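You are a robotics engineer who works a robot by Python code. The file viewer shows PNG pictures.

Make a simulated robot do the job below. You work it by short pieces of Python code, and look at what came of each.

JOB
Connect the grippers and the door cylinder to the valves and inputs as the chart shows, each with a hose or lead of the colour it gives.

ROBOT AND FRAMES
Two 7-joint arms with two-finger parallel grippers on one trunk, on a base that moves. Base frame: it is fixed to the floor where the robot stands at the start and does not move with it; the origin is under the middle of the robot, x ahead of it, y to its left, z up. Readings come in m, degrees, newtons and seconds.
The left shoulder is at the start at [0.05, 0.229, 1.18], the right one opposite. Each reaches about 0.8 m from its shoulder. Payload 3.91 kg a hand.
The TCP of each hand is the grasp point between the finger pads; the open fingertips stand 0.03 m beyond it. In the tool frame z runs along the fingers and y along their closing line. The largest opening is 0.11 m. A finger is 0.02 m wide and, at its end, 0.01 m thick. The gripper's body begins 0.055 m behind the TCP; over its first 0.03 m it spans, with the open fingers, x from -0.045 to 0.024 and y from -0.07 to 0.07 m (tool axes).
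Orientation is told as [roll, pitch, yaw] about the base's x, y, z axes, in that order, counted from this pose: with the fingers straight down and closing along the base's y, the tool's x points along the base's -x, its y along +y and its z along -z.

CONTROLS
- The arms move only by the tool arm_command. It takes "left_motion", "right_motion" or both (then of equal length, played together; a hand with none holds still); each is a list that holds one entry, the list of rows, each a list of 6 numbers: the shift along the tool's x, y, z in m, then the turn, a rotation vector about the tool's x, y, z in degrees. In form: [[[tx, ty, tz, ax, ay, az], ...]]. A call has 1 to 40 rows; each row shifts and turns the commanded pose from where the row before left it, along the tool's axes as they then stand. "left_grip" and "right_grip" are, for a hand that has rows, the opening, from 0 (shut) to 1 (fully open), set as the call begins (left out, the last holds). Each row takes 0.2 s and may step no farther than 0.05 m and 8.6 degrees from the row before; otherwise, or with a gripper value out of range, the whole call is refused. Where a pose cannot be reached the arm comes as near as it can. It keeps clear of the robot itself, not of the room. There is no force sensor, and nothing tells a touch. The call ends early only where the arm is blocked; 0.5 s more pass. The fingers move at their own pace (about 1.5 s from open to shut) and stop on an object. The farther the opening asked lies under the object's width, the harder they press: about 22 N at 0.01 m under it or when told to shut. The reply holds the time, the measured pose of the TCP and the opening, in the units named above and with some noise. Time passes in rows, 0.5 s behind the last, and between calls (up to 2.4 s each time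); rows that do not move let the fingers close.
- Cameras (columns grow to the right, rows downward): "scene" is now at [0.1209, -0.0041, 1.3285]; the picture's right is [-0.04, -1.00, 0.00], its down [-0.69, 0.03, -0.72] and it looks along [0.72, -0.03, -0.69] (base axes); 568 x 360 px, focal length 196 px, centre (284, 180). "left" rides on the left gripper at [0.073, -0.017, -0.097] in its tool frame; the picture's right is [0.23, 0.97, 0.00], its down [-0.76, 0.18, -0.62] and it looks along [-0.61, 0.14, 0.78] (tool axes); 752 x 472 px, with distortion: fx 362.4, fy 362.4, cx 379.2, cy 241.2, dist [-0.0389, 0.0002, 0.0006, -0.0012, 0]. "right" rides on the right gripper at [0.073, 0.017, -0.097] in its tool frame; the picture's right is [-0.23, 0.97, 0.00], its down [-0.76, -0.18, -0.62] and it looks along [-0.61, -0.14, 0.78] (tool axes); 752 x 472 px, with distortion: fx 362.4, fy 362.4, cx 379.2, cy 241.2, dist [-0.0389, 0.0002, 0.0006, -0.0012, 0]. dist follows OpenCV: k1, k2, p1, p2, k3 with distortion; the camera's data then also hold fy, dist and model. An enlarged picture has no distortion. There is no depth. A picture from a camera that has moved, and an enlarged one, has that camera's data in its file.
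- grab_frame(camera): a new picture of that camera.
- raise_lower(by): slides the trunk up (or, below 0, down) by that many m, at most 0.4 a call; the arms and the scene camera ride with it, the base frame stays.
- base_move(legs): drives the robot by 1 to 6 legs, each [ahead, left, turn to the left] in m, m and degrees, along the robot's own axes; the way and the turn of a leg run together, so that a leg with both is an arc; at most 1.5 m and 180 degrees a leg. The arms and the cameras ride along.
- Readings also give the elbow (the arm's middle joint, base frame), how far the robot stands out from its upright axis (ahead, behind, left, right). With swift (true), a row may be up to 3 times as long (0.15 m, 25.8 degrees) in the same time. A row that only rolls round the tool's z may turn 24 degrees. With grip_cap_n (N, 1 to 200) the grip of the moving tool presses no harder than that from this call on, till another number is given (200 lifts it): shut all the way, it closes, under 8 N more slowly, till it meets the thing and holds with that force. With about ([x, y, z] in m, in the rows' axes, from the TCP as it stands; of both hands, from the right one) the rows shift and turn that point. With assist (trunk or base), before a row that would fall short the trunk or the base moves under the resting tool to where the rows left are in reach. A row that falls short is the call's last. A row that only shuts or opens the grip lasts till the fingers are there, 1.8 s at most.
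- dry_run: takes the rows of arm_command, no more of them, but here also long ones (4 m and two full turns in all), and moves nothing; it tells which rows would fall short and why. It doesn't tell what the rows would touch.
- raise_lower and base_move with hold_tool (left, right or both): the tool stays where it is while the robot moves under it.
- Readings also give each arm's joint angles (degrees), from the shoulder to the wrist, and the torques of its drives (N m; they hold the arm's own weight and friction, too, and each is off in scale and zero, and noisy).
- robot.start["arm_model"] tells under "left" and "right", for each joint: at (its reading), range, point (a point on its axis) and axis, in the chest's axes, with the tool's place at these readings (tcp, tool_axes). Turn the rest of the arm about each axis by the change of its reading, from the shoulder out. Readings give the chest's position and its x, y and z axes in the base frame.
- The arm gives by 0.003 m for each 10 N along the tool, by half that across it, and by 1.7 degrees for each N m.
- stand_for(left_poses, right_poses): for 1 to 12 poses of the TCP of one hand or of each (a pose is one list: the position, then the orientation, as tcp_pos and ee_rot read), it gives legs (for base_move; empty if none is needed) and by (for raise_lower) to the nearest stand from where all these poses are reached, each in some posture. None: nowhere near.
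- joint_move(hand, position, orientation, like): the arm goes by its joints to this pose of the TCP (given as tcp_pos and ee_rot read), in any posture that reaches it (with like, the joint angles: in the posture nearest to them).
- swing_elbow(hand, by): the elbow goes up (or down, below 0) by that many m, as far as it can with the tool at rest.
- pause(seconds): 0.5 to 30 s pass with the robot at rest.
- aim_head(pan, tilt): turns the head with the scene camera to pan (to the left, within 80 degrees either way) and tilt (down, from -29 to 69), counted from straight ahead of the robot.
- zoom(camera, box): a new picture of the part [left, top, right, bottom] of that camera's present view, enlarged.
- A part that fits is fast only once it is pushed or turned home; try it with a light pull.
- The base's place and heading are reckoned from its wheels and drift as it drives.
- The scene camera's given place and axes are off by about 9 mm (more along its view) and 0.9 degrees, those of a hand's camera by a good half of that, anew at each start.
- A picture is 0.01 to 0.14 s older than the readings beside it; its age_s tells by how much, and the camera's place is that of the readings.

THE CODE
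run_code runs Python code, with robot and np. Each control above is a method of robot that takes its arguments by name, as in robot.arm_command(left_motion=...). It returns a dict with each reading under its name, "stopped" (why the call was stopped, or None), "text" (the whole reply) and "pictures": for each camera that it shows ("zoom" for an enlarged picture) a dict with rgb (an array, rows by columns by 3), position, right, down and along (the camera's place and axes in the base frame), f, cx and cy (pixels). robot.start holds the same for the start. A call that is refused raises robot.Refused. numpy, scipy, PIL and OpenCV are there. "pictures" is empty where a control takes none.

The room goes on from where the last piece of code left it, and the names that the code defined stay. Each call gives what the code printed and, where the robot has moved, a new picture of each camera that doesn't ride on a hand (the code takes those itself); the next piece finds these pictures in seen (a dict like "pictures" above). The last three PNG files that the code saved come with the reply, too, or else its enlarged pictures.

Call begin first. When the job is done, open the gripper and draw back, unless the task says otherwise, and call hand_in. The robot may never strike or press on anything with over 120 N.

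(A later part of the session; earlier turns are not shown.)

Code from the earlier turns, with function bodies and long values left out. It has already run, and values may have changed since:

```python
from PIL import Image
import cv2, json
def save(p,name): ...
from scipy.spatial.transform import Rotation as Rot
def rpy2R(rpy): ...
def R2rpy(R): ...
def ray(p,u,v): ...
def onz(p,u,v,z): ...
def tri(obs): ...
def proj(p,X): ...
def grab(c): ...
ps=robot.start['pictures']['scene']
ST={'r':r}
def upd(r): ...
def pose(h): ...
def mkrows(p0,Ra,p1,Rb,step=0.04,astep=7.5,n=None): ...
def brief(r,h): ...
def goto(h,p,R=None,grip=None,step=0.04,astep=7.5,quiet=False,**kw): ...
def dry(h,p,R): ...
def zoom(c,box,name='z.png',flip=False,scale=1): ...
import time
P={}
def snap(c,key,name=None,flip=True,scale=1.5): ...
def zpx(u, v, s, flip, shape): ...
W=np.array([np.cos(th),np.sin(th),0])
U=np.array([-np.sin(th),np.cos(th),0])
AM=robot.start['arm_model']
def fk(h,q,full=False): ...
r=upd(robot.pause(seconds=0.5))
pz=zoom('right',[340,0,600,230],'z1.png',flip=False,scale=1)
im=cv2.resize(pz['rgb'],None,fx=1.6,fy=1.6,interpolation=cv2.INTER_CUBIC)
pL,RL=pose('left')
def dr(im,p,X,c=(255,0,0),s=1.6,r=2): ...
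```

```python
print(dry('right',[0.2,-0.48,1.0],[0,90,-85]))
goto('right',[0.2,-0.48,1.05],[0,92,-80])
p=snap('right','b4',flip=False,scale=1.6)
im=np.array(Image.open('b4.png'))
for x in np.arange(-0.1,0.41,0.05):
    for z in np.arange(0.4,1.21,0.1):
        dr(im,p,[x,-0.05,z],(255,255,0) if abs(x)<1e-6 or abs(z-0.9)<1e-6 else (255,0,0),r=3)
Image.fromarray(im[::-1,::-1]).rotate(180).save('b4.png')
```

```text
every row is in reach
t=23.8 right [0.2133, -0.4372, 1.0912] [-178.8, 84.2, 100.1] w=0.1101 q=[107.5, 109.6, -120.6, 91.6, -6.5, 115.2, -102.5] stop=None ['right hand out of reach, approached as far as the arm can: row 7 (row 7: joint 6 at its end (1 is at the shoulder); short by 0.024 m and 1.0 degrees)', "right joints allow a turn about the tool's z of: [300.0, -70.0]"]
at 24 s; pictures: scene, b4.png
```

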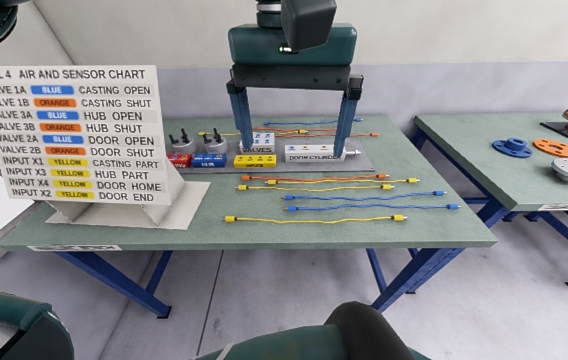

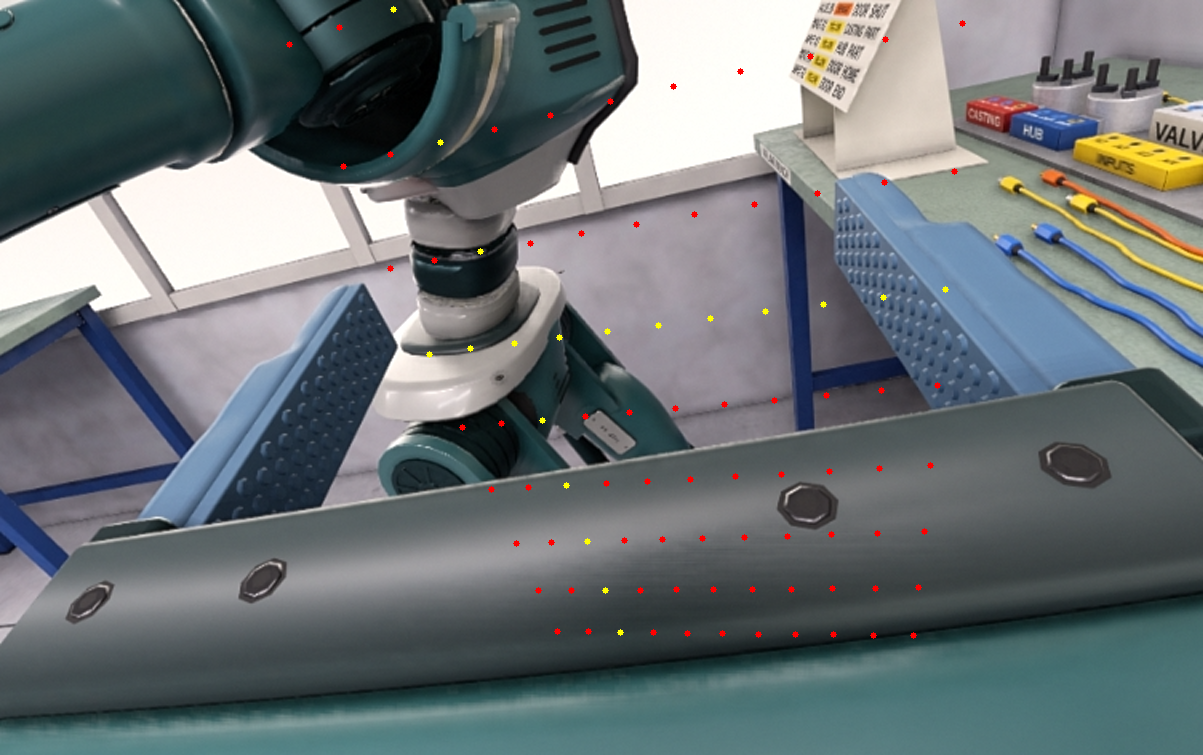

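```python
def rodr(a,t):
    K=np.array([[0,-a[2],a[1]],[a[2],0,-a[0]],[-a[1],a[0],0]]);return np.eye(3)+np.sin(t)*K+(1-np.cos(t))*K@K
_M={h:dict(a=[np.array(a)/np.linalg.norm(a) for a in AM[h]['axis']],p=[np.array(p) for p in AM[h]['point']],at=np.array(AM[h]['at']),tcp=np.array(AM[h]['tcp']),T=np.array(AM[h]['tool_axes']).T,lo=np.array(AM[h]['range'])[:,0],hi=np.array(AM[h]['range'])[:,1]) for h in AM}
def fk(h,q,full=False):
    m=_M[h];R=np.eye(3);t=np.zeros(3);pts=[];axs=[];d=np.radians(np.array(q)-m['at'])
    for i in range(7):
        a=m['a'][i];p=m['p'][i]
        pts.append(R@p+t);axs.append(R@a)
        Ri=rodr(a,d[i]);t=R@(p-Ri@p)+t;R=R@Ri
    P_=R@m['tcp']+t;RR=R@m['T']
    return (P_,RR,np.array(pts),np.array(axs)) if full else (P_,RR)
def ik(h,p,R,q0,iters=60,center=0.15):
    m=_M[h];q=np.array(q0,float);mid=(m['lo']+m['hi'])/2;half=(m['hi']-m['lo'])/2
    for it in range(iters):
        P_,RR,pts,axs=fk(h,q,True)
        e=np.r_[p-P_,0.25*Rot.from_matrix(R@RR.T).as_rotvec()]
        J=np.vstack([np.cross(axs,P_-pts).T,0.25*axs.T])
        Jp=J.T@np.linalg.inv(J@J.T+1e-4*np.eye(6))
        x=(q-mid)/half
        g=-center*np.sign(x)*np.abs(x)**5*(1 if it<iters-8 else 0)
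        dq=Jp@e+(np.eye(7)-Jp@J)@g
        s=np.abs(dq).max()
        if s>0.35:dq*=0.35/s
        q=np.clip(q+np.degrees(dq),m['lo'],m['hi'])
    P_,RR=fk(h,q);err=np.linalg.norm(p-P_)+0.25*np.linalg.norm(Rot.from_matrix(R@RR.T).as_rotvec())
    return q,err,min((q-m['lo']).min(),(m['hi']-q).min())
def Rz(d): return rodr(np.array([0,0,1.]),np.radians(d))
def study(h,base,tip,rpy,zs=1.18):
    # table frame: base=(w,u,heading)
    R=rpy2R(rpy);p=np.array(tip)-0.03*R[:,2];C=Rz(base[2]);o=np.array([base[0],base[1],zs])
    out=[]
    for s in ([[100,40,-66,90,-60,90,-90],[100,40,-66,90,100,-90,90],[70,20,-20,80,0,60,0],[70,20,-20,80,0,-60,0],[100,40,-80,80,-60,90,100],[100,40,-80,80,100,-90,-100]]):
        q,e,mg=ik(h,C.T@(p-o),C.T@R,s)
        if e<0.002:
            el=C@fk(h,q,True)[2][3]+o
            if not any(np.abs(q-x[1]).max()<25 for x in out): out.append((round(mg),q.round(),el.round(2)))
    return sorted(out,key=lambda x:-x[0])[:3]
np.set_printoptions(suppress=True,linewidth=160)
for name,tip,rpy in [('pickL',(0.58,0.12,0.89),(0,55,-90)),('pickLnear',(0.455,0.14,0.89),(0,55,-90)),('pickR',(0.58,-0.34,0.89),(0,55,90)),('pickR2',(0.58,-0.07,0.89),(0,55,90)),('cast',(0.71,0.38,0.94),(0,-35,90)),('cast60',(0.71,0.38,0.94),(0,-35,60)),('valveR',(0.82,0.08,0.95),(0,-35,90)),('valveF',(0.82,0.08,0.95),(0,-35,0)),('doorF',(0.76,-0.2,0.94),(0,-35,0))]:
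    for base in [(0.2,0.15,0)]:
        print(name,base)
        for o in study('right',base,tip,rpy): print('    ',o)
```

```text
pickL (0.2, 0.15, 0)
     (31, array([ 53.,  52., -78., 113., -78.,  39., -50.]), array([ 0.42, -0.31,  1.06]))
     (31, array([ 48.,  51., -71., 113.,  99., -43., 131.]), array([ 0.41, -0.31,  1.04]))
     (31, array([ 31.,  44., -49., 113., -90.,  56., -48.]), array([ 0.38, -0.28,  0.99]))
pickLnear (0.2, 0.15, 0)
     (8, array([  41.,   57.,  -78.,  136., -111.,   35.,  -23.]), array([ 0.37, -0.33,  1.04]))
     (8, array([ 15.,  50., -50., 136.,  69., -51., 148.]), array([ 0.32, -0.31,  0.98]))
     (8, array([  14.,   49.,  -49.,  136., -111.,   52.,  -33.]), array([ 0.31, -0.3 ,  0.97]))
pickR (0.2, 0.15, 0)
     (15, array([ 13.,  -8.,  22., 111., 119.,  88.,  51.]), array([ 0.34, -0.04,  0.88]))
     (6, array([  80.,   66., -109.,  111., -140.,  109.,  142.]), array([ 0.39, -0.35,  1.15]))
     (5, array([  77.,   66., -106.,  111.,   39., -110.,  -39.]), array([ 0.39, -0.35,  1.14]))
pickR2 (0.2, 0.15, 0)
     (10, array([  98.,   10., -131.,  102.,   89., -105.,   -1.]), array([ 0.56, -0.12,  1.21]))
     (0, array([  8., -23., -17., 102.,  98., 113.,  74.]), array([0.31, 0.05, 0.9 ]))
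cast (0.2, 0.15, 0)
     (11, array([ 76., -12., -77.,  49.,  88., -63., -35.]), array([0.54, 0.01, 1.11]))
     (10, array([  93.,  -13., -111.,   49.,  -51.,   47.,  139.]), array([0.55, 0.01, 1.19]))
cast60 (0.2, 0.15, 0)
     (14, array([ 77.,  -9., -84.,  66.,  65., -58.,  17.]), array([ 0.55, -0.01,  1.11]))
     (13, array([  88.,   -9., -100.,   66., -100.,   47., -159.]), array([ 0.55, -0.01,  1.17]))
valveR (0.2, 0.15, 0)
     (43, array([ 86.,  20., -94.,  48., -57.,  70., 110.]), array([ 0.55, -0.17,  1.16]))
     (35, array([ 75.,  18., -64.,  48.,  97., -80., -66.]), array([ 0.54, -0.16,  1.11]))
valveF (0.2, 0.15, 0)
     (43, array([  93.,   21., -103.,   86., -121.,   65., -105.]), array([ 0.55, -0.17,  1.19]))
     (40, array([ 81.,  22., -86.,  86.,  50., -75.,  68.]), array([ 0.54, -0.18,  1.14]))
     (21, array([ 48.,   4., -35.,  86.,  10., -94.,  34.]), array([ 0.49, -0.09,  0.98]))
doorF (0.2, 0.15, 0)
     (40, array([ 68.,  68., -74., 104.,  58., -60.,  42.]), array([ 0.38, -0.36,  1.13]))
     (37, array([  80.,   68.,  -88.,  104., -120.,   56., -135.]), array([ 0.38, -0.36,  1.16]))
     (37, array([ 35.,  53., -27., 104.,  47., -78.,  28.]), array([ 0.37, -0.32,  1.03]))
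at 24 s; pictures: none, as the robot has not moved
```

```python
print(onz(P['b4'],95/1.6,290/1.6,0.88), onz(P['b4'],755/1.6,135/1.6,0.88))
for q in ([0,15,0,15,0,0,0],[-10,18,0,25,0,0,0],[-30,15,0,100,0,0,0]):
    p,R,pts,_=fk('left',q,True);print(p+[0,0,1.18],R2rpy(R),pts[3]+[0,0,1.18])
robot.aim_head(pan=80,tilt=35);snap('scene','s1',scale=1)
robot.aim_head(pan=-80,tilt=35);snap('scene','s2',scale=1)
robot.aim_head(pan=10,tilt=42)
```

```text
[-1.5085713   0.62772058  0.88      ] [0.27071604 0.78769742 0.88      ]
[0.1773677  0.43296793 0.41829033] [ 15.50200139 -14.47953095  -3.95753079] [0.06996076 0.30923323 0.88055661]
[0.12970716 0.46453989 0.42941647] [ 18.25957568 -13.79748042  -7.7188327 ] [0.01846021 0.32479491 0.8861791 ]
[0.37003676 0.29219528 0.72223846] [ 32.82580552 -65.59854812 -38.06132863] [-0.08243517  0.30923323  0.91069404]
at 30 s; pictures: scene, s1.png, s2.png
```

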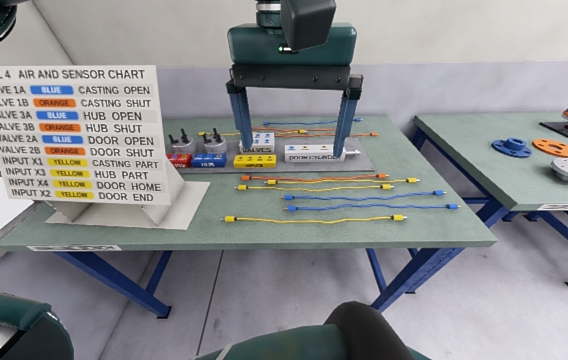

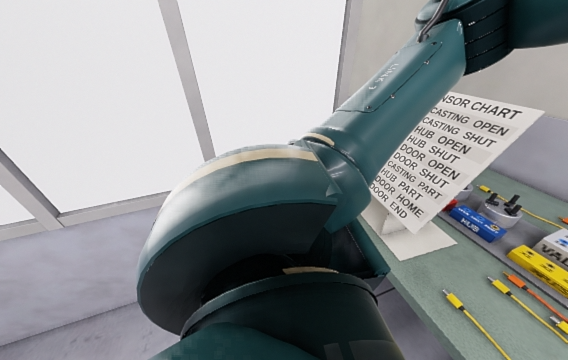

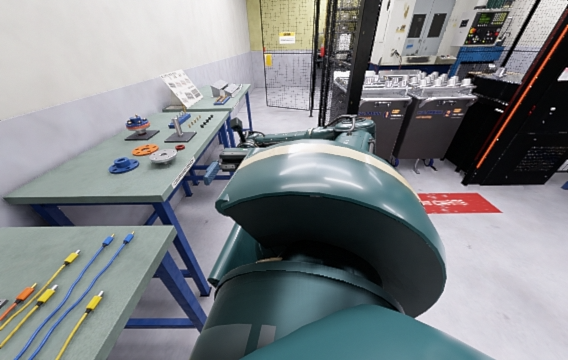

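```python
goto('right',[0.32,-0.3,1.15],[0,30,-50])
r=upd(robot.base_move(legs=[[-0.4,0,0],[0,0,10]]));print(r['robot x, y, heading'],r['stopped'])
def chest():
    r=ST['r'];return np.array(r['chest position']),np.array(r['chest axes']).T
def jmove_q(h,q):
    o,C=chest();p,R=fk(h,q)
    r=upd(robot.joint_move(hand=h,position=[float(x) for x in o+C@p],orientation=[float(x) for x in R2rpy(C@R)],like=[float(x) for x in q]));brief(r,h);return r
def ikw(h,p,R,q0=None,**k):
    o,C=chest();R=np.array(R,float)
    if R.shape==(3,):R=rpy2R(R)
    if q0 is None:q0=ST['r'][h+'_joint angles']
    return ik(h,C.T@(np.array(p)-o),C.T@R,q0,**k)
try: jmove_q('left',[-12,16,0,22,0,0,0])
except robot.Refused as e: print('refused',e)
o,C=chest()
q,e,mg=ik('right',np.array([0.42,-0.2,-0.08]),rpy2R([0,-25,0]),[80,40,-80,100,60,-75,68]);print(q,e,mg)
try: jmove_q('right',q)
except robot.Refused as e: print('refused',e)
print(ST['r']['stands out'],ST['r']['chest position'])
robot.aim_head(pan=0,tilt=35)
```

```text
t=32.9 right [0.3204, -0.2985, 1.1518] [-0.2, 29.3, -49.9] w=0.1101 q=[117.2, 75.1, -95.9, 109.9, -45.5, 106.5, -84.8] stop=None ["right joints allow a turn about the tool's z of: [260.0, -90.0]"]
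[-0.4006, 0.0005, 9.7] None
t=44.1 left [-0.3979, 0.4471, 0.4191] [15.9, -9.4, 3.6] w=0.1099 q=[-11.7, 15.9, -0.5, 21.3, 20.3, 0.7, -19.9] stop=None 
[106.67274878  56.64429045 -88.8878419  127.57616055  82.80979094 -88.16988626  71.00171783] 3.764090383470753e-16 16.423839453298157
t=49.2 right [0.0488, -0.1266, 1.1018] [0.1, -25.1, 9.8] w=0.1101 q=[105.1, 56.8, -87.2, 127.8, 82.2, -88.9, 70.8] stop=None 
[0.442, 0.295, 0.512, 0.537] [-0.3997, -0.001, 1.1824]
at 50 s; pictures: scene
```

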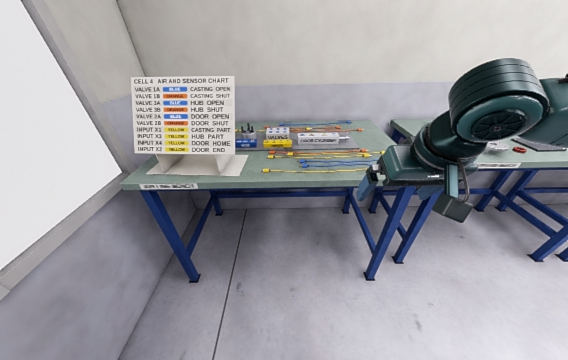

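```python
s=seen['scene']
def wu(X): return np.array([X@W,X@U,X[2]]).round(4)
for uv,z in [((120,359),0),((165,270),0),((121,183),0.88),((360,183),0.88),((195,280),0),((369,278),0)]: print(wu(onz(s,*uv,z)))
r=upd(robot.base_move(legs=[[0.55,0,0]]));print(r['robot x, y, heading'],r['stopped'],r['clock'])
robot.aim_head(pan=0,tilt=42)
r=upd(robot.pause(seconds=0.5));brief(r,'right')
snap('right','c0',scale=1.3)
```

```text
[0.0451 0.9175 0.    ]
[ 0.5317  0.9196 -0.    ]
[0.3859 0.7216 0.88  ]
[ 0.3738 -0.2463  0.88  ]
[0.4558 0.6766 0.    ]
[ 0.4548 -0.5329  0.    ]
[0.1418, 0.0945, 9.2] None 53.6
t=55.2 right [0.5941, -0.038, 1.102] [0.0, -25.2, 9.4] w=0.1101 q=[105.1, 56.8, -87.2, 127.8, 82.2, -88.8, 70.7] stop=None
at 55 s; pictures: scene, c0.png
```

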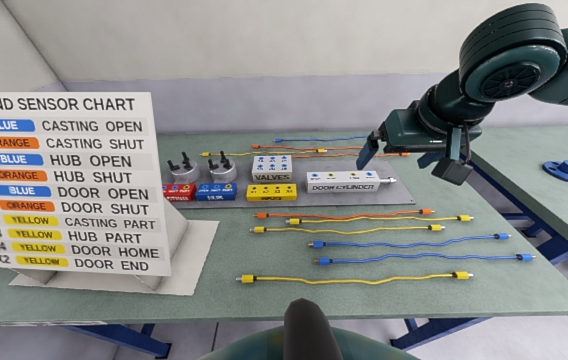

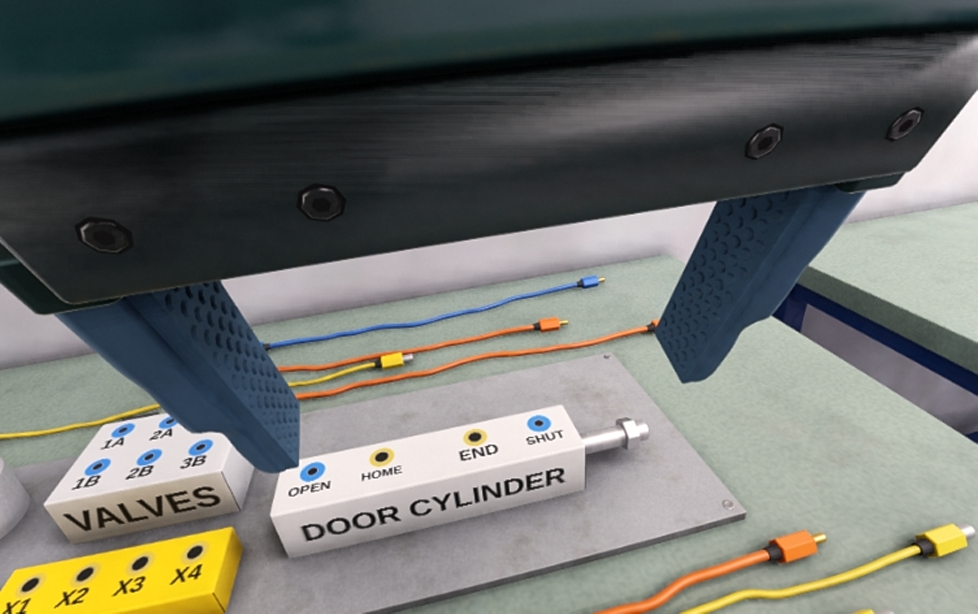

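```python
SH=(472,752)
a1={'X1':(447,251),'X2':(422,246),'X3':(397,241),'X4':(370,236),'1A':(411,320),'2A':(386,316),'3A':(360,312),'1B':(420,301),'2B':(393,296),'3B':(366,292),'dO':(304,252),'dH':(265,245),'dE':(208,235),'cO':(618,289),'cS':(598,286)}
a2={'X1':(174,430),'X2':(222,426),'X3':(273,423),'X4':(323,418),'1A':(231,290),'1B':(214,328),'2B':(264,324),'dO':(431,361),'dH':(498,356),'dE':(589,349),'dS':(654,345),'hS':(12,430),'hP':(62,426)}
c0={'1A':(122,431),'1B':(97,468),'2B':(149,458),'3B':(201,448),'X1':(31,584),'X2':(84,574),'X3':(138,563),'X4':(194,552),'dO':(312,471),'dH':(382,457),'dE':(475,437),'dS':(539,424)}
for k in sorted(set(a1)|set(a2)|set(c0)):
    obs=[]
    if k in a1: obs.append((P['a1'],*a1[k]))
    if k in a2: obs.append((P['a2'],*zpx(*a2[k],1.5,True,SH)))
    if len(obs)>1:
        X,e=tri(obs);print(k,wu(X),e, wu(onz(P['c0'],*zpx(*c0[k],1.3,True,SH),X[2])) if k in c0 else '')
goto('right',[0.62,0.16,1.12],[0,10,10],grip=1)
snap('right','c1',scale=1.3)
print(ST['r']['right_elbow'])
```

```text
1A [0.8597 0.1409 0.9109] [0.0009, 0.0009] [0.8382 0.1378 0.9109]
1B [0.8123 0.1411 0.912 ] [0.0016, 0.0016] [0.793  0.1373 0.912 ]
2B [0.8065 0.098  0.9168] [0.0011, 0.0011] [0.7859 0.093  0.9168]
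X1 [0.7319 0.1586 0.8858] [0.0015, 0.0015] [0.7177 0.1588 0.8858]
X2 [0.7272 0.1196 0.8913] [0.0012, 0.0012] [0.7117 0.1183 0.8913]
X3 [0.7302 0.085  0.886 ] [0.0014, 0.0014] [0.7157 0.0871 0.886 ]
X4 [0.7275 0.0464 0.8899] [0.001, 0.001] [0.7109 0.0472 0.8899]
dE [ 0.756  -0.159   0.9109] [0.0011, 0.0011] [ 0.7361 -0.1544  0.9109]
dH [ 0.7592 -0.0875  0.9079] [0.001, 0.001] [ 0.741  -0.0845  0.9079]
dO [ 0.7576 -0.0361  0.9103] [0.0011, 0.0011] [ 0.7403 -0.0343  0.9103]
t=56.9 right [0.6217, 0.159, 1.1225] [-0.2, 10.3, 9.8] w=0.1101 q=[102.5, 8.7, -85.5, 68.4, 108.4, -105.6, 62.2] stop=None ["right joints allow a turn about the tool's z of: [130.0, -230.0]"]
[0.5336, -0.1053, 1.2525]
at 57 s; pictures: scene, c1.png
```

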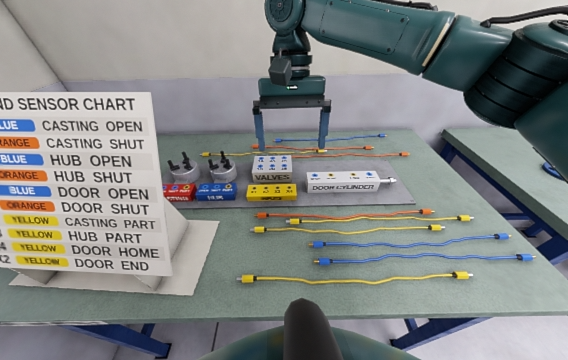

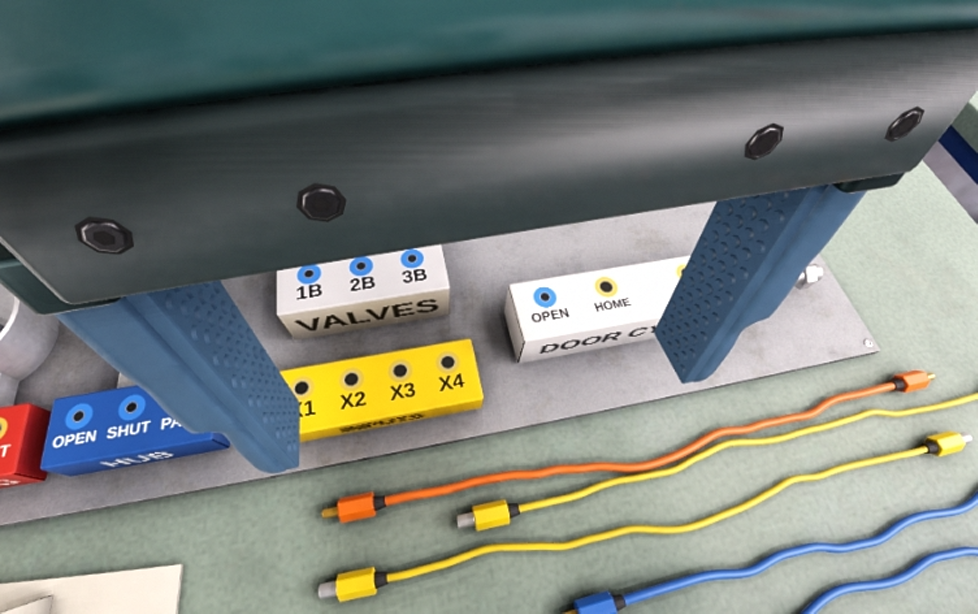

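```python
c1={'1B':(309,274),'2B':(360,266),'3B':(411,258),'X1':(302,388),'X2':(351,379),'X3':(399,371),'X4':(447,362),'dO':(544,296),'dH':(606,287),'hO':(78,415),'hS':(131,407)}
S={}
for k in c1:
    if k in c0:
        X,e=tri([(P['c0'],*zpx(*c0[k],1.3,True,SH)),(P['c1'],*zpx(*c1[k],1.3,True,SH))]);S[k]=X;print(k,wu(X),e)
for k in ['1A']: S[k]=onz(P['c0'],*zpx(*c0[k],1.3,True,SH),S['1B'][2])
for k in ['dE','dS']: S[k]=onz(P['c0'],*zpx(*c0[k],1.3,True,SH),S['dO'][2])
S['2A']=S['2B']+S['1A']-S['1B'];S['3A']=S['3B']+S['1A']-S['1B']
for k in ['hO','hS']: S[k]=onz(P['c1'],*zpx(*c1[k],1.3,True,SH),S['X1'][2]+0.005)
S['hP']=2*S['hS']-S['hO']
S['cP']=onz(P['c1'],*zpx(-2,428,1.3,True,SH),S['hO'][2]);S['cS']=S['cP']+S['hO']-S['hS'];S['cO']=S['cS']+S['hO']-S['hS']
for k in S: print(k,wu(S[k]))
def rad(k): return 0.0055 if k[0]=='X' or k in('dH','dE','hP','cP') else 0.0038
def zbox(c,u,v,zf=6):
    w,h=(752,472) if c!='scene' else (568,360)
    bw,bh=w/zf,h/zf
    l=min(max(u-bw/2,0),w-bw);t=min(max(v-bh/2,0),h-bh)
    return robot.zoom(camera=c,box=[float(l),float(t),float(l+bw),float(t+bh)])['pictures']['zoom']
def find_socket(z,k,uv,dist,maxoff):
    im=z['rgb'];g=cv2.GaussianBlur(im.max(2).astype(np.float32),(0,0),1.2)
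    rp=rad(k)*z['f']/dist
    m=(g<95).astype(np.uint8);n,lab,st,ce=cv2.connectedComponentsWithStats(m)
    best=None
    for i in range(1,n):
        A=st[i,4]
        if not 0.15*np.pi*rp*rp<A<1.5*np.pi*rp*rp: continue
        d=np.linalg.norm(ce[i]-uv)
        if d>maxoff*z['f']/dist: continue
        cs,_=cv2.findContours((lab==i).astype(np.uint8),cv2.RETR_EXTERNAL,cv2.CHAIN_APPROX_NONE);c=cs[0][:,0,:]
        if len(c)<12: continue
        (ex,ey),(ea,eb),an=cv2.fitEllipse(c)
        if min(ea,eb)<3: continue
        t=np.radians(an);Rm=np.array([[np.cos(t),np.sin(t)],[-np.sin(t),np.cos(t)]]);q=(c-[ex,ey])@Rm.T/[ea/2,eb/2]
        res=np.std(np.linalg.norm(q,axis=1))
        if res>0.055 or not 0.6<max(ea,eb)/2/rp<1.25: continue
        if best is None or d<best[0]: best=(d,np.array([ex,ey]),max(ea,eb)/2*dist/z['f'],res)
    return best
VIEWS=[]
def look_sockets(keys=None,maxoff=0.012,Sd=None,cor=lambda p:p):
    Sd=Sd or S
    p=grab('right');pc=cor(p);out={};tiles=[]
    for k in (keys or Sd):
        if (Sd[k]-pc['position'])@pc['along']<0.05: continue
        u,v=proj(pc,Sd[k])
        if not(8<u<744 and 8<v<(290+(376-u)*0.145)): continue
        z=zbox('right',u,v);zc=cor(z);uv=proj(zc,Sd[k]);dist=(Sd[k]-zc['position'])@zc['along']
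        b=find_socket(z,k,uv,dist,maxoff)
        if b is None: continue
        out[k]=({a:z[a] for a in z if a!='rgb'},b[1],b[2])
        t=z['rgb'].copy();cv2.drawMarker(t,tuple(int(round(x)) for x in b[1]),(255,0,0),cv2.MARKER_CROSS,14,2)
        t=cv2.getRectSubPix(t,(200,200),tuple(float(x) for x in b[1]));t=cv2.resize(t[::-1,::-1],(100,100));cv2.putText(t,k,(2,14),0,0.5,(255,0,255),2);tiles.append(t)
    return p,out,tiles
def montage(tiles,name,nc=12):
    if not tiles: tiles=[np.zeros((20,20,3),np.uint8)]
    h,w=tiles[0].shape[:2];nc=min(nc,len(tiles));nr=-(-len(tiles)//nc);M=np.zeros((nr*h,nc*w,3),np.uint8)
    for i,t in enumerate(tiles): M[i//nc*h:i//nc*h+h,i%nc*w:i%nc*w+w]=t
    Image.fromarray(M).save(name)
t0=time.time()
p,out,tiles=look_sockets();VIEWS.append((ST['r'],p,out));print({k:round(v[2],4) for k,v in out.items()},time.time()-t0)
montage(tiles,'m.png')
```

```text
1B [0.7994 0.139  0.9099] [0.003, 0.003]
2B [0.7992 0.0992 0.9093] [0.0028, 0.0028]
3B [0.7985 0.0585 0.9092] [0.0029, 0.0029]
X1 [0.7162 0.1544 0.8893] [0.0018, 0.0018]
X2 [0.7149 0.1186 0.8901] [0.0022, 0.0022]
X3 [0.7134 0.0827 0.8908] [0.002, 0.002]
X4 [0.713  0.0462 0.8902] [0.0022, 0.0022]
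dO [ 0.7414 -0.036   0.9122] [0.0027, 0.0027]
dH [ 0.739  -0.0865  0.9126] [0.0025, 0.0025]
1B [0.7994 0.139  0.9099]
2B [0.7992 0.0992 0.9093]
3B [0.7985 0.0585 0.9092]
X1 [0.7162 0.1544 0.8893]
X2 [0.7149 0.1186 0.8901]
X3 [0.7134 0.0827 0.8908]
X4 [0.713  0.0462 0.8902]
dO [ 0.7414 -0.036   0.9122]
dH [ 0.739  -0.0865  0.9126]
1A [0.8396 0.1388 0.9099]
dE [ 0.7347 -0.1543  0.9122]
dS [ 0.7325 -0.2034  0.9122]
2A [0.8394 0.099  0.9093]
3A [0.8387 0.0583 0.9092]
hO [0.7286 0.3096 0.8943]
hS [0.7269 0.2727 0.8943]
hP [0.7252 0.2358 0.8943]
cP [0.7303 0.3654 0.8943]
cS [0.7319 0.4023 0.8943]
cO [0.7336 0.4392 0.8943]
{'1B': np.float64(0.0036), '2B': np.float64(0.0035), '3B': np.float64(0.0034), 'X1': np.float64(0.0053), 'X2': np.float64(0.0051), 'X3': np.float64(0.005), 'X4': np.float64(0.0049), 'dO': np.float64(0.0034), 'dH': np.float64(0.0049), 'hO': np.float64(0.0044), 'hS': np.float64(0.0043)} 28.059659719467163
at 57 s; pictures: m.png
```

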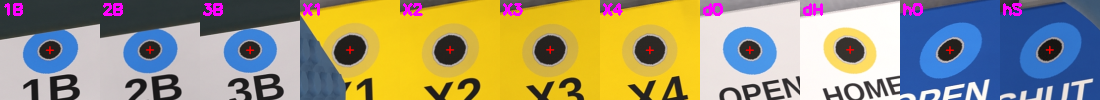

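```python
s2=seen['scene']
print(wu(tri([(s2,151,93),(s,234,77),(ps,67,66)])[0]),wu(tri([(s2,172,274),(s,234,154),(ps,112,225)])[0]),wu(onz(s2,219,221,0.88)),wu(onz(s2,190,294,0.88)))
def T(w,u,z): return w*W+u*U+np.array([0,0,z])
TH=10.3
def Rt(pitch,yaw,roll=0): return rpy2R([roll,pitch,yaw+TH])
HANDPTS=np.array([[x,y,z] for x in(-0.03,0.022) for y in(-0.07,0.07) for z in(-0.055,-0.10)]+[[-0.045,0,-0.068],[0.10,0.03,-0.105],[0.10,0.0,-0.105],[0.087,0.017,-0.092],[0.09,0.017,-0.13]]+[[x,y,0.03] for x in(-0.01,0.01) for y in (-0.02,0.02)])
def chart_d(X):
    w,u,z=X@W,X@U,X[2]
    # wedge: front face slanted, back at w=0.58
    wf=0.41+max(0,z-0.97)*0.42; wb=0.58 if z<1.0 else 0.58-(z-1.0)*0.16
    d=np.array([max((wf-w)*0.92,w-wb,0),max(0.245-u,u-0.68,0),max(z-1.255,0)]);return np.linalg.norm(d)
def clear(q):
    o,C=chest();P_,RR,pts,_=fk('right',q,True);pts=pts@C.T+o;P_=C@P_+o;RR=C@RR
    caps=[pts[1]+(pts[3]-pts[1])*t for t in np.linspace(0,1,6)]+[pts[3]+(pts[5]-pts[3])*t for t in np.linspace(0,1,6)]+[pts[5]+(P_-pts[5])*t for t in (0.2,0.4)]
    hp=HANDPTS@RR.T+P_
    cd=min(min(chart_d(x)-0.055 for x in caps),min(chart_d(x) for x in hp))
    zz=min([x[2]-0.055 for x in caps if x@W>0.33] or [9])
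    return cd,zz
def sim(p,R,q=None,p0=None,Ra=None):
    if p0 is None:p0,Ra=pose('right')
    q=np.array(ST['r']['right_joint angles'] if q is None else q,float);rv=Rot.from_matrix(Ra.T@R).as_rotvec()
    n=max(2,int(np.linalg.norm(p-p0)/0.04)+1,int(np.degrees(np.linalg.norm(rv))/10)+1);cd=zz=mg=99;em=0
    for t in np.arange(1,n+1)/n:
        q,e,m=ikw('right',p0+(p-p0)*t,Ra@Rot.from_rotvec(rv*t).as_matrix(),q,iters=14,center=0.08);c,z=clear(q);cd=min(cd,c);zz=min(zz,z);mg=min(mg,m);em=max(em,e)
    return dict(q=q.round(),err=round(em,4),margin=round(mg),chart=round(cd,3),armz=round(zz,3))
def go(p,R=None,force=False,**kw):
    p=np.array(p,float)
    if R is None:R=pose('right')[1]
    s_=sim(p,R)
    if not force and (s_['err']>0.003 or s_['chart']<0.03 or s_['armz']<0.90): raise Exception('unsafe '+str(s_))
    q=kw.pop('quiet',False)
    r=goto('right',p,R,quiet=True,**kw)
    pe,Re=pose('right');e=np.linalg.norm(pe-p)
    if not q or e>0.01 or r['stopped']:
        c,z=clear(r['right_joint angles'])
        print('at',wu(pe),(R2rpy(Re)-[0,0,TH]).round(1),'w',r['right_gripper_width'],'q',np.round(r['right_joint angles']).astype(int),'chart %.2f armz %.2f'%(c,z),'err %.4f'%e,r['stopped'] or '',[l for l in r['text'].split('\n') if 'reach' in l or 'block' in l] or '')
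    return r
def look_sockets(keys=None,maxoff=0.012,Sd=None,cor=lambda p:p,zf=3.5):
    Sd=Sd or S
    p=grab('right');pc=cor(p);out={};tiles=[];zs=[]
    for k in (keys or Sd):
        if (Sd[k]-pc['position'])@pc['along']<0.05: continue
        u,v=proj(pc,Sd[k])
        if not(8<u<744 and 8<v<(290+(376-u)*0.145)): continue
        z=None
        for zz in zs:
            uv=proj(cor(zz),Sd[k])
            if 50<uv[0]<700 and 50<uv[1]<420: z=zz
        if z is None: z=zbox('right',u,v,zf);zs.append(z)
        zc=cor(z);uv=proj(zc,Sd[k]);dist=(Sd[k]-zc['position'])@zc['along']
        b=find_socket(z,k,uv,dist,maxoff)
        if b is None: continue
        out[k]=({a:z[a] for a in z if a!='rgb'},b[1],b[2])
        t=z['rgb'].copy();cv2.drawMarker(t,tuple(int(round(x)) for x in b[1]),(255,0,0),cv2.MARKER_CROSS,10,1)
        t=cv2.getRectSubPix(t,(120,120),tuple(float(x) for x in b[1]));t=cv2.resize(t[::-1,::-1],(60,60),interpolation=cv2.INTER_AREA);cv2.putText(t,k,(2,11),0,0.4,(255,0,255),1);tiles.append(t)
    return p,out,tiles
def aim_cam(X,R,d,ang=-12):
    # TCP so that X is seen d away, at picture's upper-middle
    dirt=np.array([-np.sin(np.radians(24)),-0.1,np.cos(np.radians(24))]);dirt/=np.linalg.norm(dirt)
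    return X-R@(dirt*d)-R@np.array([0.073,0.017,-0.097])
for X,R,d in [(S['2B'],Rt(0,0),0.26),(S['2B'],Rt(-25,0),0.28),(S['X3'],Rt(-20,50),0.28),(S['hS'],Rt(-25,75),0.28),(S['dH'],Rt(0,90),0.27),(S['dH'],Rt(10,-45),0.27),(S['X3'],Rt(45,-90),0.24),(S['dE'],Rt(0,0),0.25)]:
    p=aim_cam(X,R,d);print(wu(p),sim(p,R))
```

```text
[0.5784 0.251  1.2379] [0.4249 0.2586 0.9866] [0.6213 0.237  0.88  ] [0.4351 0.2564 0.88  ]
[0.767  0.1081 1.0486] {'q': array([ 96., -23., -93.,   2.,  96., -95.,  27.]), 'err': np.float64(0.0493), 'margin': 0, 'chart': np.float64(0.151), 'armz': np.float64(1.109)}
[0.6961 0.1101 1.035 ] {'q': array([100.,   3., -99.,  80.,  77., -78.,  78.]), 'err': np.float64(0.0), 'margin': 18, 'chart': np.float64(0.096), 'armz': np.float64(1.083)}
[0.6461 0.0194 1.0251] {'q': array([ 93.,  29., -90., 101.,  86., -72.,  21.]), 'err': np.float64(0.0), 'margin': 15, 'chart': np.float64(0.152), 'armz': np.float64(1.077)}
[0.6897 0.1759 1.0201] {'q': array([ 88.,   2., -85.,  66.,  91., -70., -12.]), 'err': np.float64(0.0), 'margin': 14, 'chart': np.float64(0.073), 'armz': np.float64(1.068)}
[ 0.7291 -0.1227  1.061 ] {'q': array([100.,  27., -95.,  68.,  98., -93., -51.]), 'err': np.float64(0.0), 'margin': 10, 'chart': np.float64(0.167), 'armz': np.float64(1.12)}
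[ 0.7389 -0.0724  1.065 ] {'q': array([ 99.,  18., -93.,  53., 107., -96.,  80.]), 'err': np.float64(0.0), 'margin': 12, 'chart': np.float64(0.185), 'armz': np.float64(1.122)}
[0.7203 0.0141 0.9936] {'q': array([ 76.,  28., -77.,  71., 113., -65., 123.]), 'err': np.float64(0.0), 'margin': 13, 'chart': np.float64(0.166), 'armz': np.float64(1.019)}
[ 0.7065 -0.1464  1.0425] {'q': array([ 99.,  34., -96.,  77.,  98., -91.,  41.]), 'err': np.float64(0.0), 'margin': 12, 'chart': np.float64(0.182), 'armz': np.float64(1.101)}
at 57 s; pictures: none, as the robot has not moved
```

```python
def chart_d(X):
    w,u,z=X@W,X@U,X[2]
    wf=0.415+max(0,z-0.98)*0.6; wb=0.60
    d=np.array([max((wf-w)*0.86,w-wb,0),max(0.24-u,u-0.68,0),max(z-1.245,0)]);return np.linalg.norm(d)
tl=[]
def calview(X,R,d):
    go(aim_cam(X,R,d),R);r=upd(robot.pause(seconds=0.5))
    p,out,tiles=look_sockets(maxoff=0.014);VIEWS.append((r,p,out));tl.extend(tiles);print(list(out))
t0=time.time()
for X,R,d in [(S['2B'],Rt(-25,0),0.28),(S['X3'],Rt(-20,50),0.28),(S['hS'],Rt(-25,75),0.28),(S['dH'],Rt(0,80),0.27)]: calview(X,R,d)
montage(tl,'m.png',16);print(time.time()-t0)
Image.fromarray(VIEWS[-2][1]['rgb'][::-1,::-1]).save('v.png')
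```

```text
at [0.6947 0.109  1.0356] [  0.4 -25.2  -0.1] w 0.1101 q [ 99   4 -98  81  76 -78  78] chart 0.07 armz 1.08 err 0.0018  
['1B', '2B', '3B', 'X1', 'X2', 'X3', 'X4', 'dO', 'dH', '1A', 'dE', '2A', '3A']
at [0.6447 0.022  1.0227] [ -0.1 -20.2  50.3] w 0.1101 q [ 97  29 -95 101  88 -68  22] chart 0.17 armz 1.07 err 0.0038  
['1B', '2B', '3B', 'X1', 'X2', 'X3', 'X4', 'dO', 'dH', '1A', '2A', '3A', 'hS', 'hP', 'cP']
at [0.6907 0.1758 1.0211] [  0.1 -24.7  74.8] w 0.1101 q [ 91   2 -90  66  96 -67 -13] chart 0.05 armz 1.07 err 0.0014  
['hO', 'hS', 'hP', 'cP', 'cS']
at [ 0.7224 -0.1206  1.0578] [-0.1 -0.1 79.8] w 0.1101 q [100  28 -96  70  99 -92 -39] chart 0.32 armz 1.12 err 0.0032  
['X3', 'X4', 'dO', 'dH']
42.37965941429138
at 66 s; pictures: scene, m.png, v.png
```

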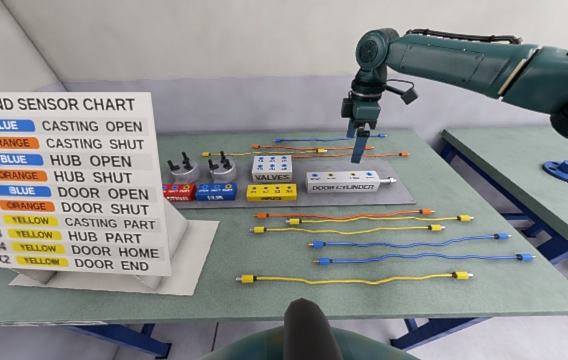

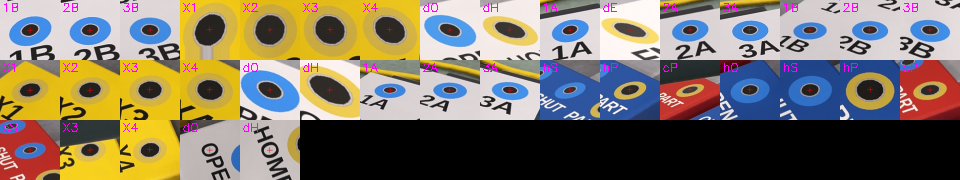

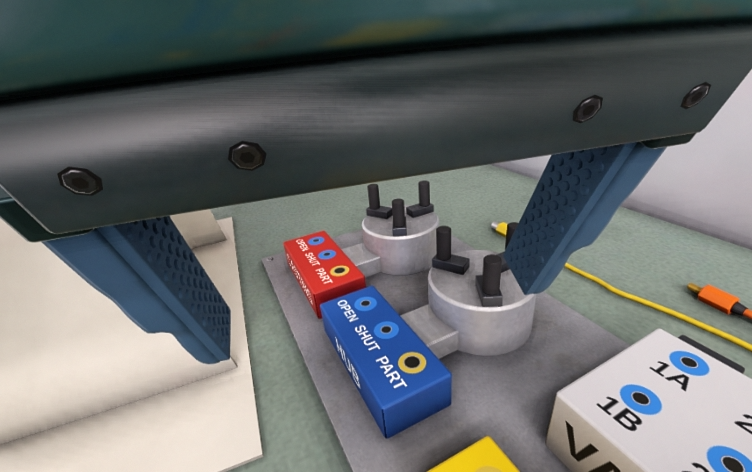

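```python
_fs=find_socket
def find_socket(z,k,uv,dist,maxoff):
    im=z['rgb'];g=cv2.GaussianBlur(im.max(2).astype(np.float32),(0,0),1.0);hsv=cv2.cvtColor(im,cv2.COLOR_RGB2HSV)
    rp=rad(k)*z['f']/dist
    m=(g<95).astype(np.uint8);n,lab,st,ce=cv2.connectedComponentsWithStats(m)
    best=None
    for i in range(1,n):
        A=st[i,4]
        if not 0.15*np.pi*rp*rp<A<1.7*np.pi*rp*rp: continue
        d=np.linalg.norm(ce[i]-uv)
        if d>maxoff*z['f']/dist: continue
        cs,_=cv2.findContours((lab==i).astype(np.uint8),cv2.RETR_EXTERNAL,cv2.CHAIN_APPROX_NONE);c=cs[0][:,0,:]
        if len(c)<12: continue
        (ex,ey),(ea,eb),an=cv2.fitEllipse(c)
        if min(ea,eb)<3: continue
        t=np.radians(an);Rm=np.array([[np.cos(t),np.sin(t)],[-np.sin(t),np.cos(t)]]);q=(c-[ex,ey])@Rm.T/[ea/2,eb/2]
        res=np.std(np.linalg.norm(q,axis=1))
        if res>0.06 or not 0.6<max(ea,eb)/2/rp<1.35 or A<0.8*np.pi*ea*eb/4: continue
        a=np.linspace(0,2*np.pi,24,endpoint=False);ring=(np.c_[np.cos(a)*(ea/2*1.5+1),np.sin(a)*(eb/2*1.5+1)]@Rm+[ex,ey]).round().astype(int)
        ring=np.clip(ring,0,[im.shape[1]-1,im.shape[0]-1]);h=hsv[ring[:,1],ring[:,0]]
        ok=((h[:,0]>15)&(h[:,0]<35)) if rad(k)>0.005 else ((h[:,0]>95)&(h[:,0]<120))
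        if (ok&(h[:,1]>50)).mean()<0.75: continue
        if best is None or d<best[0]: best=(d,np.array([ex,ey]),max(ea,eb)/2*dist/z['f'],res)
    return best
VIEWS[4][2].pop('dO');VIEWS[4][2].pop('dH');VIEWS[3][2].pop('cS')
tl=[]
for X,R,d in [(S['dE'],Rt(0,0),0.25),(S['dH'],Rt(10,-45),0.27),(S['X3'],Rt(45,-85),0.26),(S['2B'],Rt(20,-70),0.27)]: calview(X,R,d)
montage(tl,'m.png',16)
from scipy.optimize import least_squares
CAM0=np.array([0.073,0.017,-0.097])
CAL=np.zeros(6)
def cor(p,cal=None):
    cal=CAL if cal is None else cal
    A=np.c_[p['right'],p['down'],p['along']];B=A@Rot.from_rotvec(cal[3:6]).as_matrix()
    q=dict(p);q['position']=p['position']+A@cal[:3];q['right'],q['down'],q['along']=B.T
    if len(cal)>6: q['f']=p['f']*(1+cal[6]);q.pop('fy',None)
    return q
def BA(views,nc=6):
    keys=[k for k in S if sum(k in v[2] for v in views)>=2]
    def res(x):
        o=[]
        for r,p,out in views:
            for k,(z,uv,_) in out.items():
                if k in keys:
                    X=x[nc+3*keys.index(k):][:3];zc=cor(z,x[:nc]);o+=list((proj(zc,X)-uv)*((X-zc['position'])@zc['along'])/z['f']*1000)
        return np.array(o)
    s=least_squares(res,np.r_[np.zeros(nc),np.concatenate([S[k] for k in keys])],loss='soft_l1',f_scale=0.4,x_scale=0.001)
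    return s,keys
s,keys=BA(VIEWS);print(s.x[:3]*1000,np.degrees(s.x[3:6]),np.std(s.fun),np.abs(s.fun).max())
for i,k in enumerate(keys): print(k,wu(s.x[6+3*i:][:3]))
```

```text
at [ 0.7066 -0.1477  1.0439] [-0.3 -0.3 -0.1] w 0.1101 q [101  34 -98  77  99 -90  41] chart 0.33 armz 1.10 err 0.0020  
['2B', '3B', 'X3', 'X4', 'dH', 'dE', 'dS', '2A']
at [ 0.7387 -0.0721  1.0651] [ -0.1  10.4 -44.9] w 0.1101 q [100  17 -98  52 111 -95  79] chart 0.26 armz 1.12 err 0.0004  
['dO', 'dH', 'dE', 'dS']
at [0.7297 0.0088 1.0126] [ -0.1  45.2 -85.3] w 0.1101 q [ 85  26 -87  64 126 -67 113] chart 0.23 armz 1.04 err 0.0012  
[]
Traceback (most recent call last):
  File "code23", line 28, in <module>
    for X,R,d in [(S['dE'],Rt(0,0),0.25),(S['dH'],Rt(10,-45),0.27),(S['X3'],Rt(45,-85),0.26),(S['2B'],Rt(20,-70),0.27)]: calview(X,R,d)
                                                                                                                         ~~~~~~~^^^^^^^
  File "code22", line 8, in calview
    go(aim_cam(X,R,d),R);r=upd(robot.pause(seconds=0.5))
    ~~^^^^^^^^^^^^^^^^^^
  File "code21", line 31, in go
    if not force and (s_['err']>0.003 or s_['chart']<0.03 or s_['armz']<0.90): raise Exception('unsafe '+str(s_))
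                                                                               ^^^^^^^^^^^^^^^^^^^^^^^^^^^^^^^^^^
Exception: unsafe {'q': array([ 95., -17., -88.,   2., 111., -94.,  90.]), 'err': np.float64(0.0538), 'margin': 0, 'chart': np.float64(0.186), 'armz': np.float64(1.058)}
at 74 s; pictures: scene, 145_zoom.png, 146_zoom.png, 147_zoom.png
```

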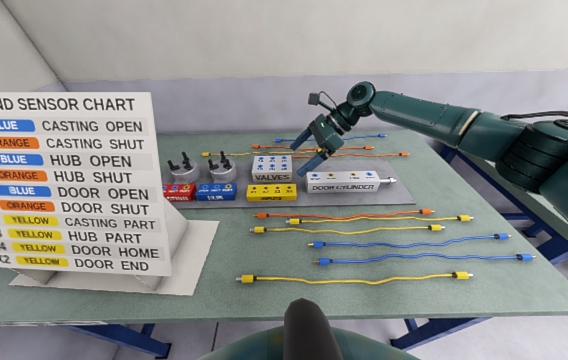

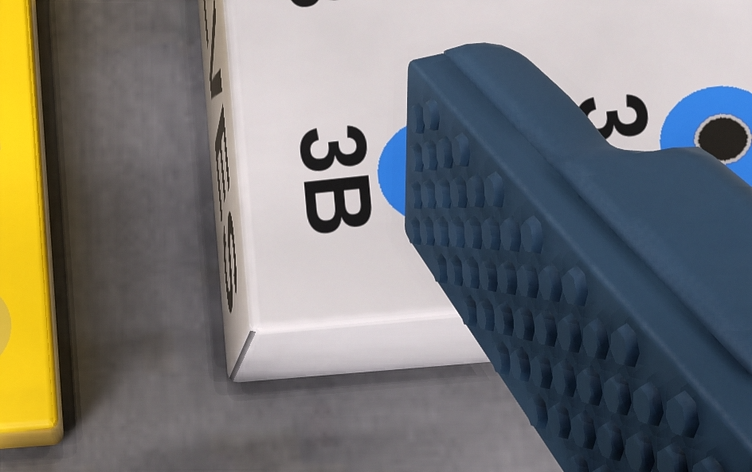

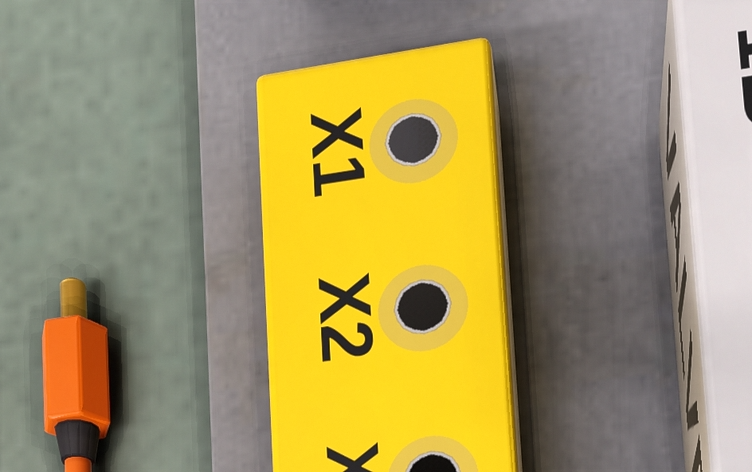

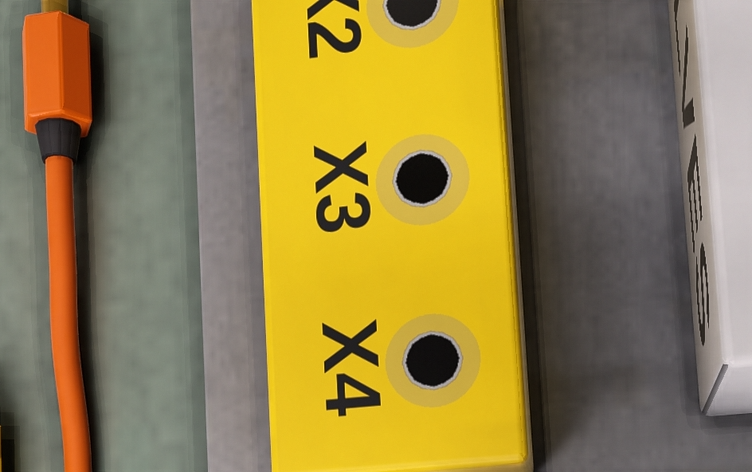

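```python
VIEWS.pop()
from scipy.optimize import least_squares
CAM0=np.array([0.073,0.017,-0.097])
CAL=np.zeros(6)
def cor(p,cal=None):
    cal=CAL if cal is None else cal
    A=np.c_[p['right'],p['down'],p['along']];B=A@Rot.from_rotvec(cal[3:6]).as_matrix()
    q=dict(p);q['position']=p['position']+A@cal[:3];q['right'],q['down'],q['along']=B.T
    if len(cal)>6: q['f']=p['f']*(1+cal[6]);q.pop('fy',None)
    return q
def BA(views,nc=6):
    keys=[k for k in S if sum(k in v[2] for v in views)>=2]
    idx=[(i,k) for i,v in enumerate(views) for k in v[2] if k in keys]
    def res(x):
        o=[]
        for i,k in idx:
            z,uv,_=views[i][2][k]
            X=x[nc+3*keys.index(k):][:3];zc=cor(z,x[:nc]);o+=list((proj(zc,X)-uv)*((X-zc['position'])@zc['along'])/z['f']*1000)
        return np.array(o)
    s=least_squares(res,np.r_[np.zeros(nc),np.concatenate([S[k] for k in keys])],loss='soft_l1',f_scale=0.4,x_scale=0.001)
    for i in range(len(views)):
        print(i,' '.join(f"{k}:{s.fun[2*j]:.1f},{s.fun[2*j+1]:.1f}" for j,(ii,k) in enumerate(idx) if ii==i))
    print(s.x[:3]*1000,np.degrees(s.x[3:6]),s.x[6:nc],np.std(s.fun),np.abs(s.fun).max())
    return s,keys
s,keys=BA(VIEWS)
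for i,k in enumerate(keys): print(k,wu(s.x[6+3*i:][:3]))
montage(tl,'m.png',16)
```

```text
0 1B:1.0,-0.5 2B:1.1,-0.7 3B:1.1,-0.4 X1:0.6,-0.5 X2:0.7,-0.5 X3:0.7,-0.6 X4:0.7,-0.4 dO:1.0,0.2 dH:0.8,0.1 hO:0.0,0.5 hS:0.3,-0.1
1 1B:-0.2,0.0 2B:-0.3,0.1 3B:-0.2,0.2 X1:-0.2,0.0 X2:-0.2,0.1 X3:-0.5,0.0 X4:-0.4,0.1 dO:0.0,0.3 dH:-0.1,0.1 1A:-0.0,-0.2 dE:-0.1,-0.3 2A:0.0,0.0 3A:0.0,0.1
2 1B:-0.6,0.1 2B:-0.2,0.2 3B:-0.2,-0.1 X1:-0.5,0.1 X2:-0.4,0.0 X3:0.1,0.0 X4:0.0,-0.1 dO:-0.2,-0.5 dH:-0.1,-1.1 1A:-0.1,0.2 2A:-0.0,0.1 3A:0.0,-0.1 hS:-1.4,0.6 hP:-0.7,0.1 cP:-0.5,-0.0
3 hO:0.4,-0.2 hS:0.2,-2.0 hP:1.1,-0.0 cP:0.6,0.1
4 X3:0.3,0.4 X4:0.2,0.3
5 2B:-0.1,0.0 3B:0.0,0.2 X3:-0.5,0.6 X4:-0.2,0.6 dH:0.2,0.6 dE:0.1,0.5 dS:-0.0,0.0 2A:-0.1,-0.1
6 dO:-0.2,-0.2 dH:-0.2,-0.2 dE:-0.1,-0.0 dS:-0.0,-0.0
[1.47315566 8.80618757 8.33617888] [ 0.108874    0.16667824 -0.30953124] [] 0.4609231126392784 1.9808326772965978
1B [0.8089 0.1376 0.9136]
2B [0.8072 0.0978 0.9144]
3B [0.8067 0.0581 0.9144]
X1 [0.7265 0.1531 0.8918]
X2 [0.7257 0.1171 0.8922]
X3 [0.7243 0.0812 0.8933]
X4 [0.7238 0.0455 0.8932]
dO [ 0.7529 -0.0355  0.9146]
dH [ 0.752  -0.0854  0.9143]
1A [0.8518 0.137  0.9137]
dE [ 0.7509 -0.1555  0.9137]
dS [ 0.7502 -0.206   0.9121]
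2A [0.8511 0.0974 0.9139]
3A [0.8502 0.0576 0.9142]
hO [0.7342 0.3021 0.901 ]
hS [0.7348 0.2695 0.8963]
hP [0.737  0.2398 0.892 ]
cP [0.7405 0.3768 0.8891]
at 74 s; pictures: m.png
```

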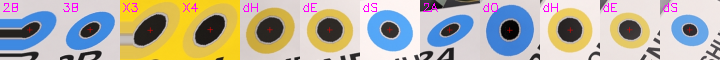

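```python
for i,k in enumerate(keys):
    if k[0] not in 'hc': S[k]=s.x[6+3*i:][:3].copy()
CAL=s.x[:6].copy()
rs=[robot.pause(seconds=0.5) for i in range(6)]
for r in rs: print(r['right_tcp_pos'],r['right_ee_rot'],r['right_joint angles'],r['chest position'],r['right_gripper_width'])
upd(r)
p,out,tiles=look_sockets(cor=cor);VIEWS.append((r,p,out));print(list(out))
def grip(g,n=1,**kw):
    r=upd(robot.arm_command(right_motion=[[[0,0,0,0,0,0]]*n],right_grip=float(g),**kw));return r
FZ={}
pt,Rr=pose('right')
print(Rr.T@(p['position']-pt),Rr.T@p['along'])
def tool2px(p,x):
    pt,Rr=pose('right');return proj(p,pt+Rr@np.array(x))
for sg in (-1,1):
    u,v=tool2px(p,[0,sg*0.055,0.03]);FZ[(1,sg)]=(zbox('right',u,v,6),ST['r'])
r=grip(0.13);r=upd(robot.pause(seconds=0.5));print(r['right_gripper_width'])
p=grab('right');u,v=tool2px(p,[0,0,0.03]);FZ[(0,0)]=(zbox('right',u,v,5),r)
for i,k in enumerate(FZ):
    z,r=FZ[k];im=z['rgb'].copy();pt=np.array(r['right_tcp_pos']);Rr=rpy2R(r['right_ee_rot'])
    for x in(-0.01,0.01):
        for sg in(-1,1):
            dr(im,z,pt+Rr@np.array([x,sg*r['right_gripper_width']/2,0.03]),s=1,r=3);dr(im,cor(z),pt+Rr@np.array([x,sg*r['right_gripper_width']/2,0.03]),(0,255,0),s=1,r=3)
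    Image.fromarray(im).save(f'f{i}.png')
```

```text
[0.7164, 0.1392, 1.0123] [-0.1, 45.1, -75.3] [84.7, 26.3, -87.2, 64.9, 126.2, -66.2, 113.3] [0.1474, 0.0929, 1.1833] 0.1101
[0.7163, 0.1389, 1.0124] [-0.1, 45.1, -75.3] [84.7, 26.4, -87.2, 65.0, 126.2, -66.2, 113.4] [0.1473, 0.0929, 1.1833] 0.1101
[0.7163, 0.1389, 1.0124] [-0.1, 45.1, -75.3] [84.7, 26.4, -87.2, 65.0, 126.2, -66.2, 113.3] [0.1473, 0.0929, 1.1833] 0.1101
[0.7163, 0.1389, 1.0123] [-0.1, 45.1, -75.3] [84.7, 26.4, -87.2, 65.0, 126.2, -66.2, 113.3] [0.1473, 0.0929, 1.1833] 0.1101
[0.7163, 0.1389, 1.0123] [-0.1, 45.1, -75.3] [84.7, 26.4, -87.2, 65.0, 126.2, -66.2, 113.3] [0.1473, 0.0929, 1.1833] 0.1101
[0.7163, 0.1389, 1.0123] [-0.1, 45.1, -75.3] [84.7, 26.4, -87.2, 65.0, 126.2, -66.2, 113.3] [0.1473, 0.0929, 1.1833] 0.1101
['1B', '2B', 'X1', 'X2', 'X3', 'X4', '1A', '2A', '3A']
[ 0.07378684  0.01731638 -0.0974048 ] [-0.60623531 -0.14190329  0.78251493]
0.014
at 79 s; pictures: scene, f0.png, f1.png, f2.png
```

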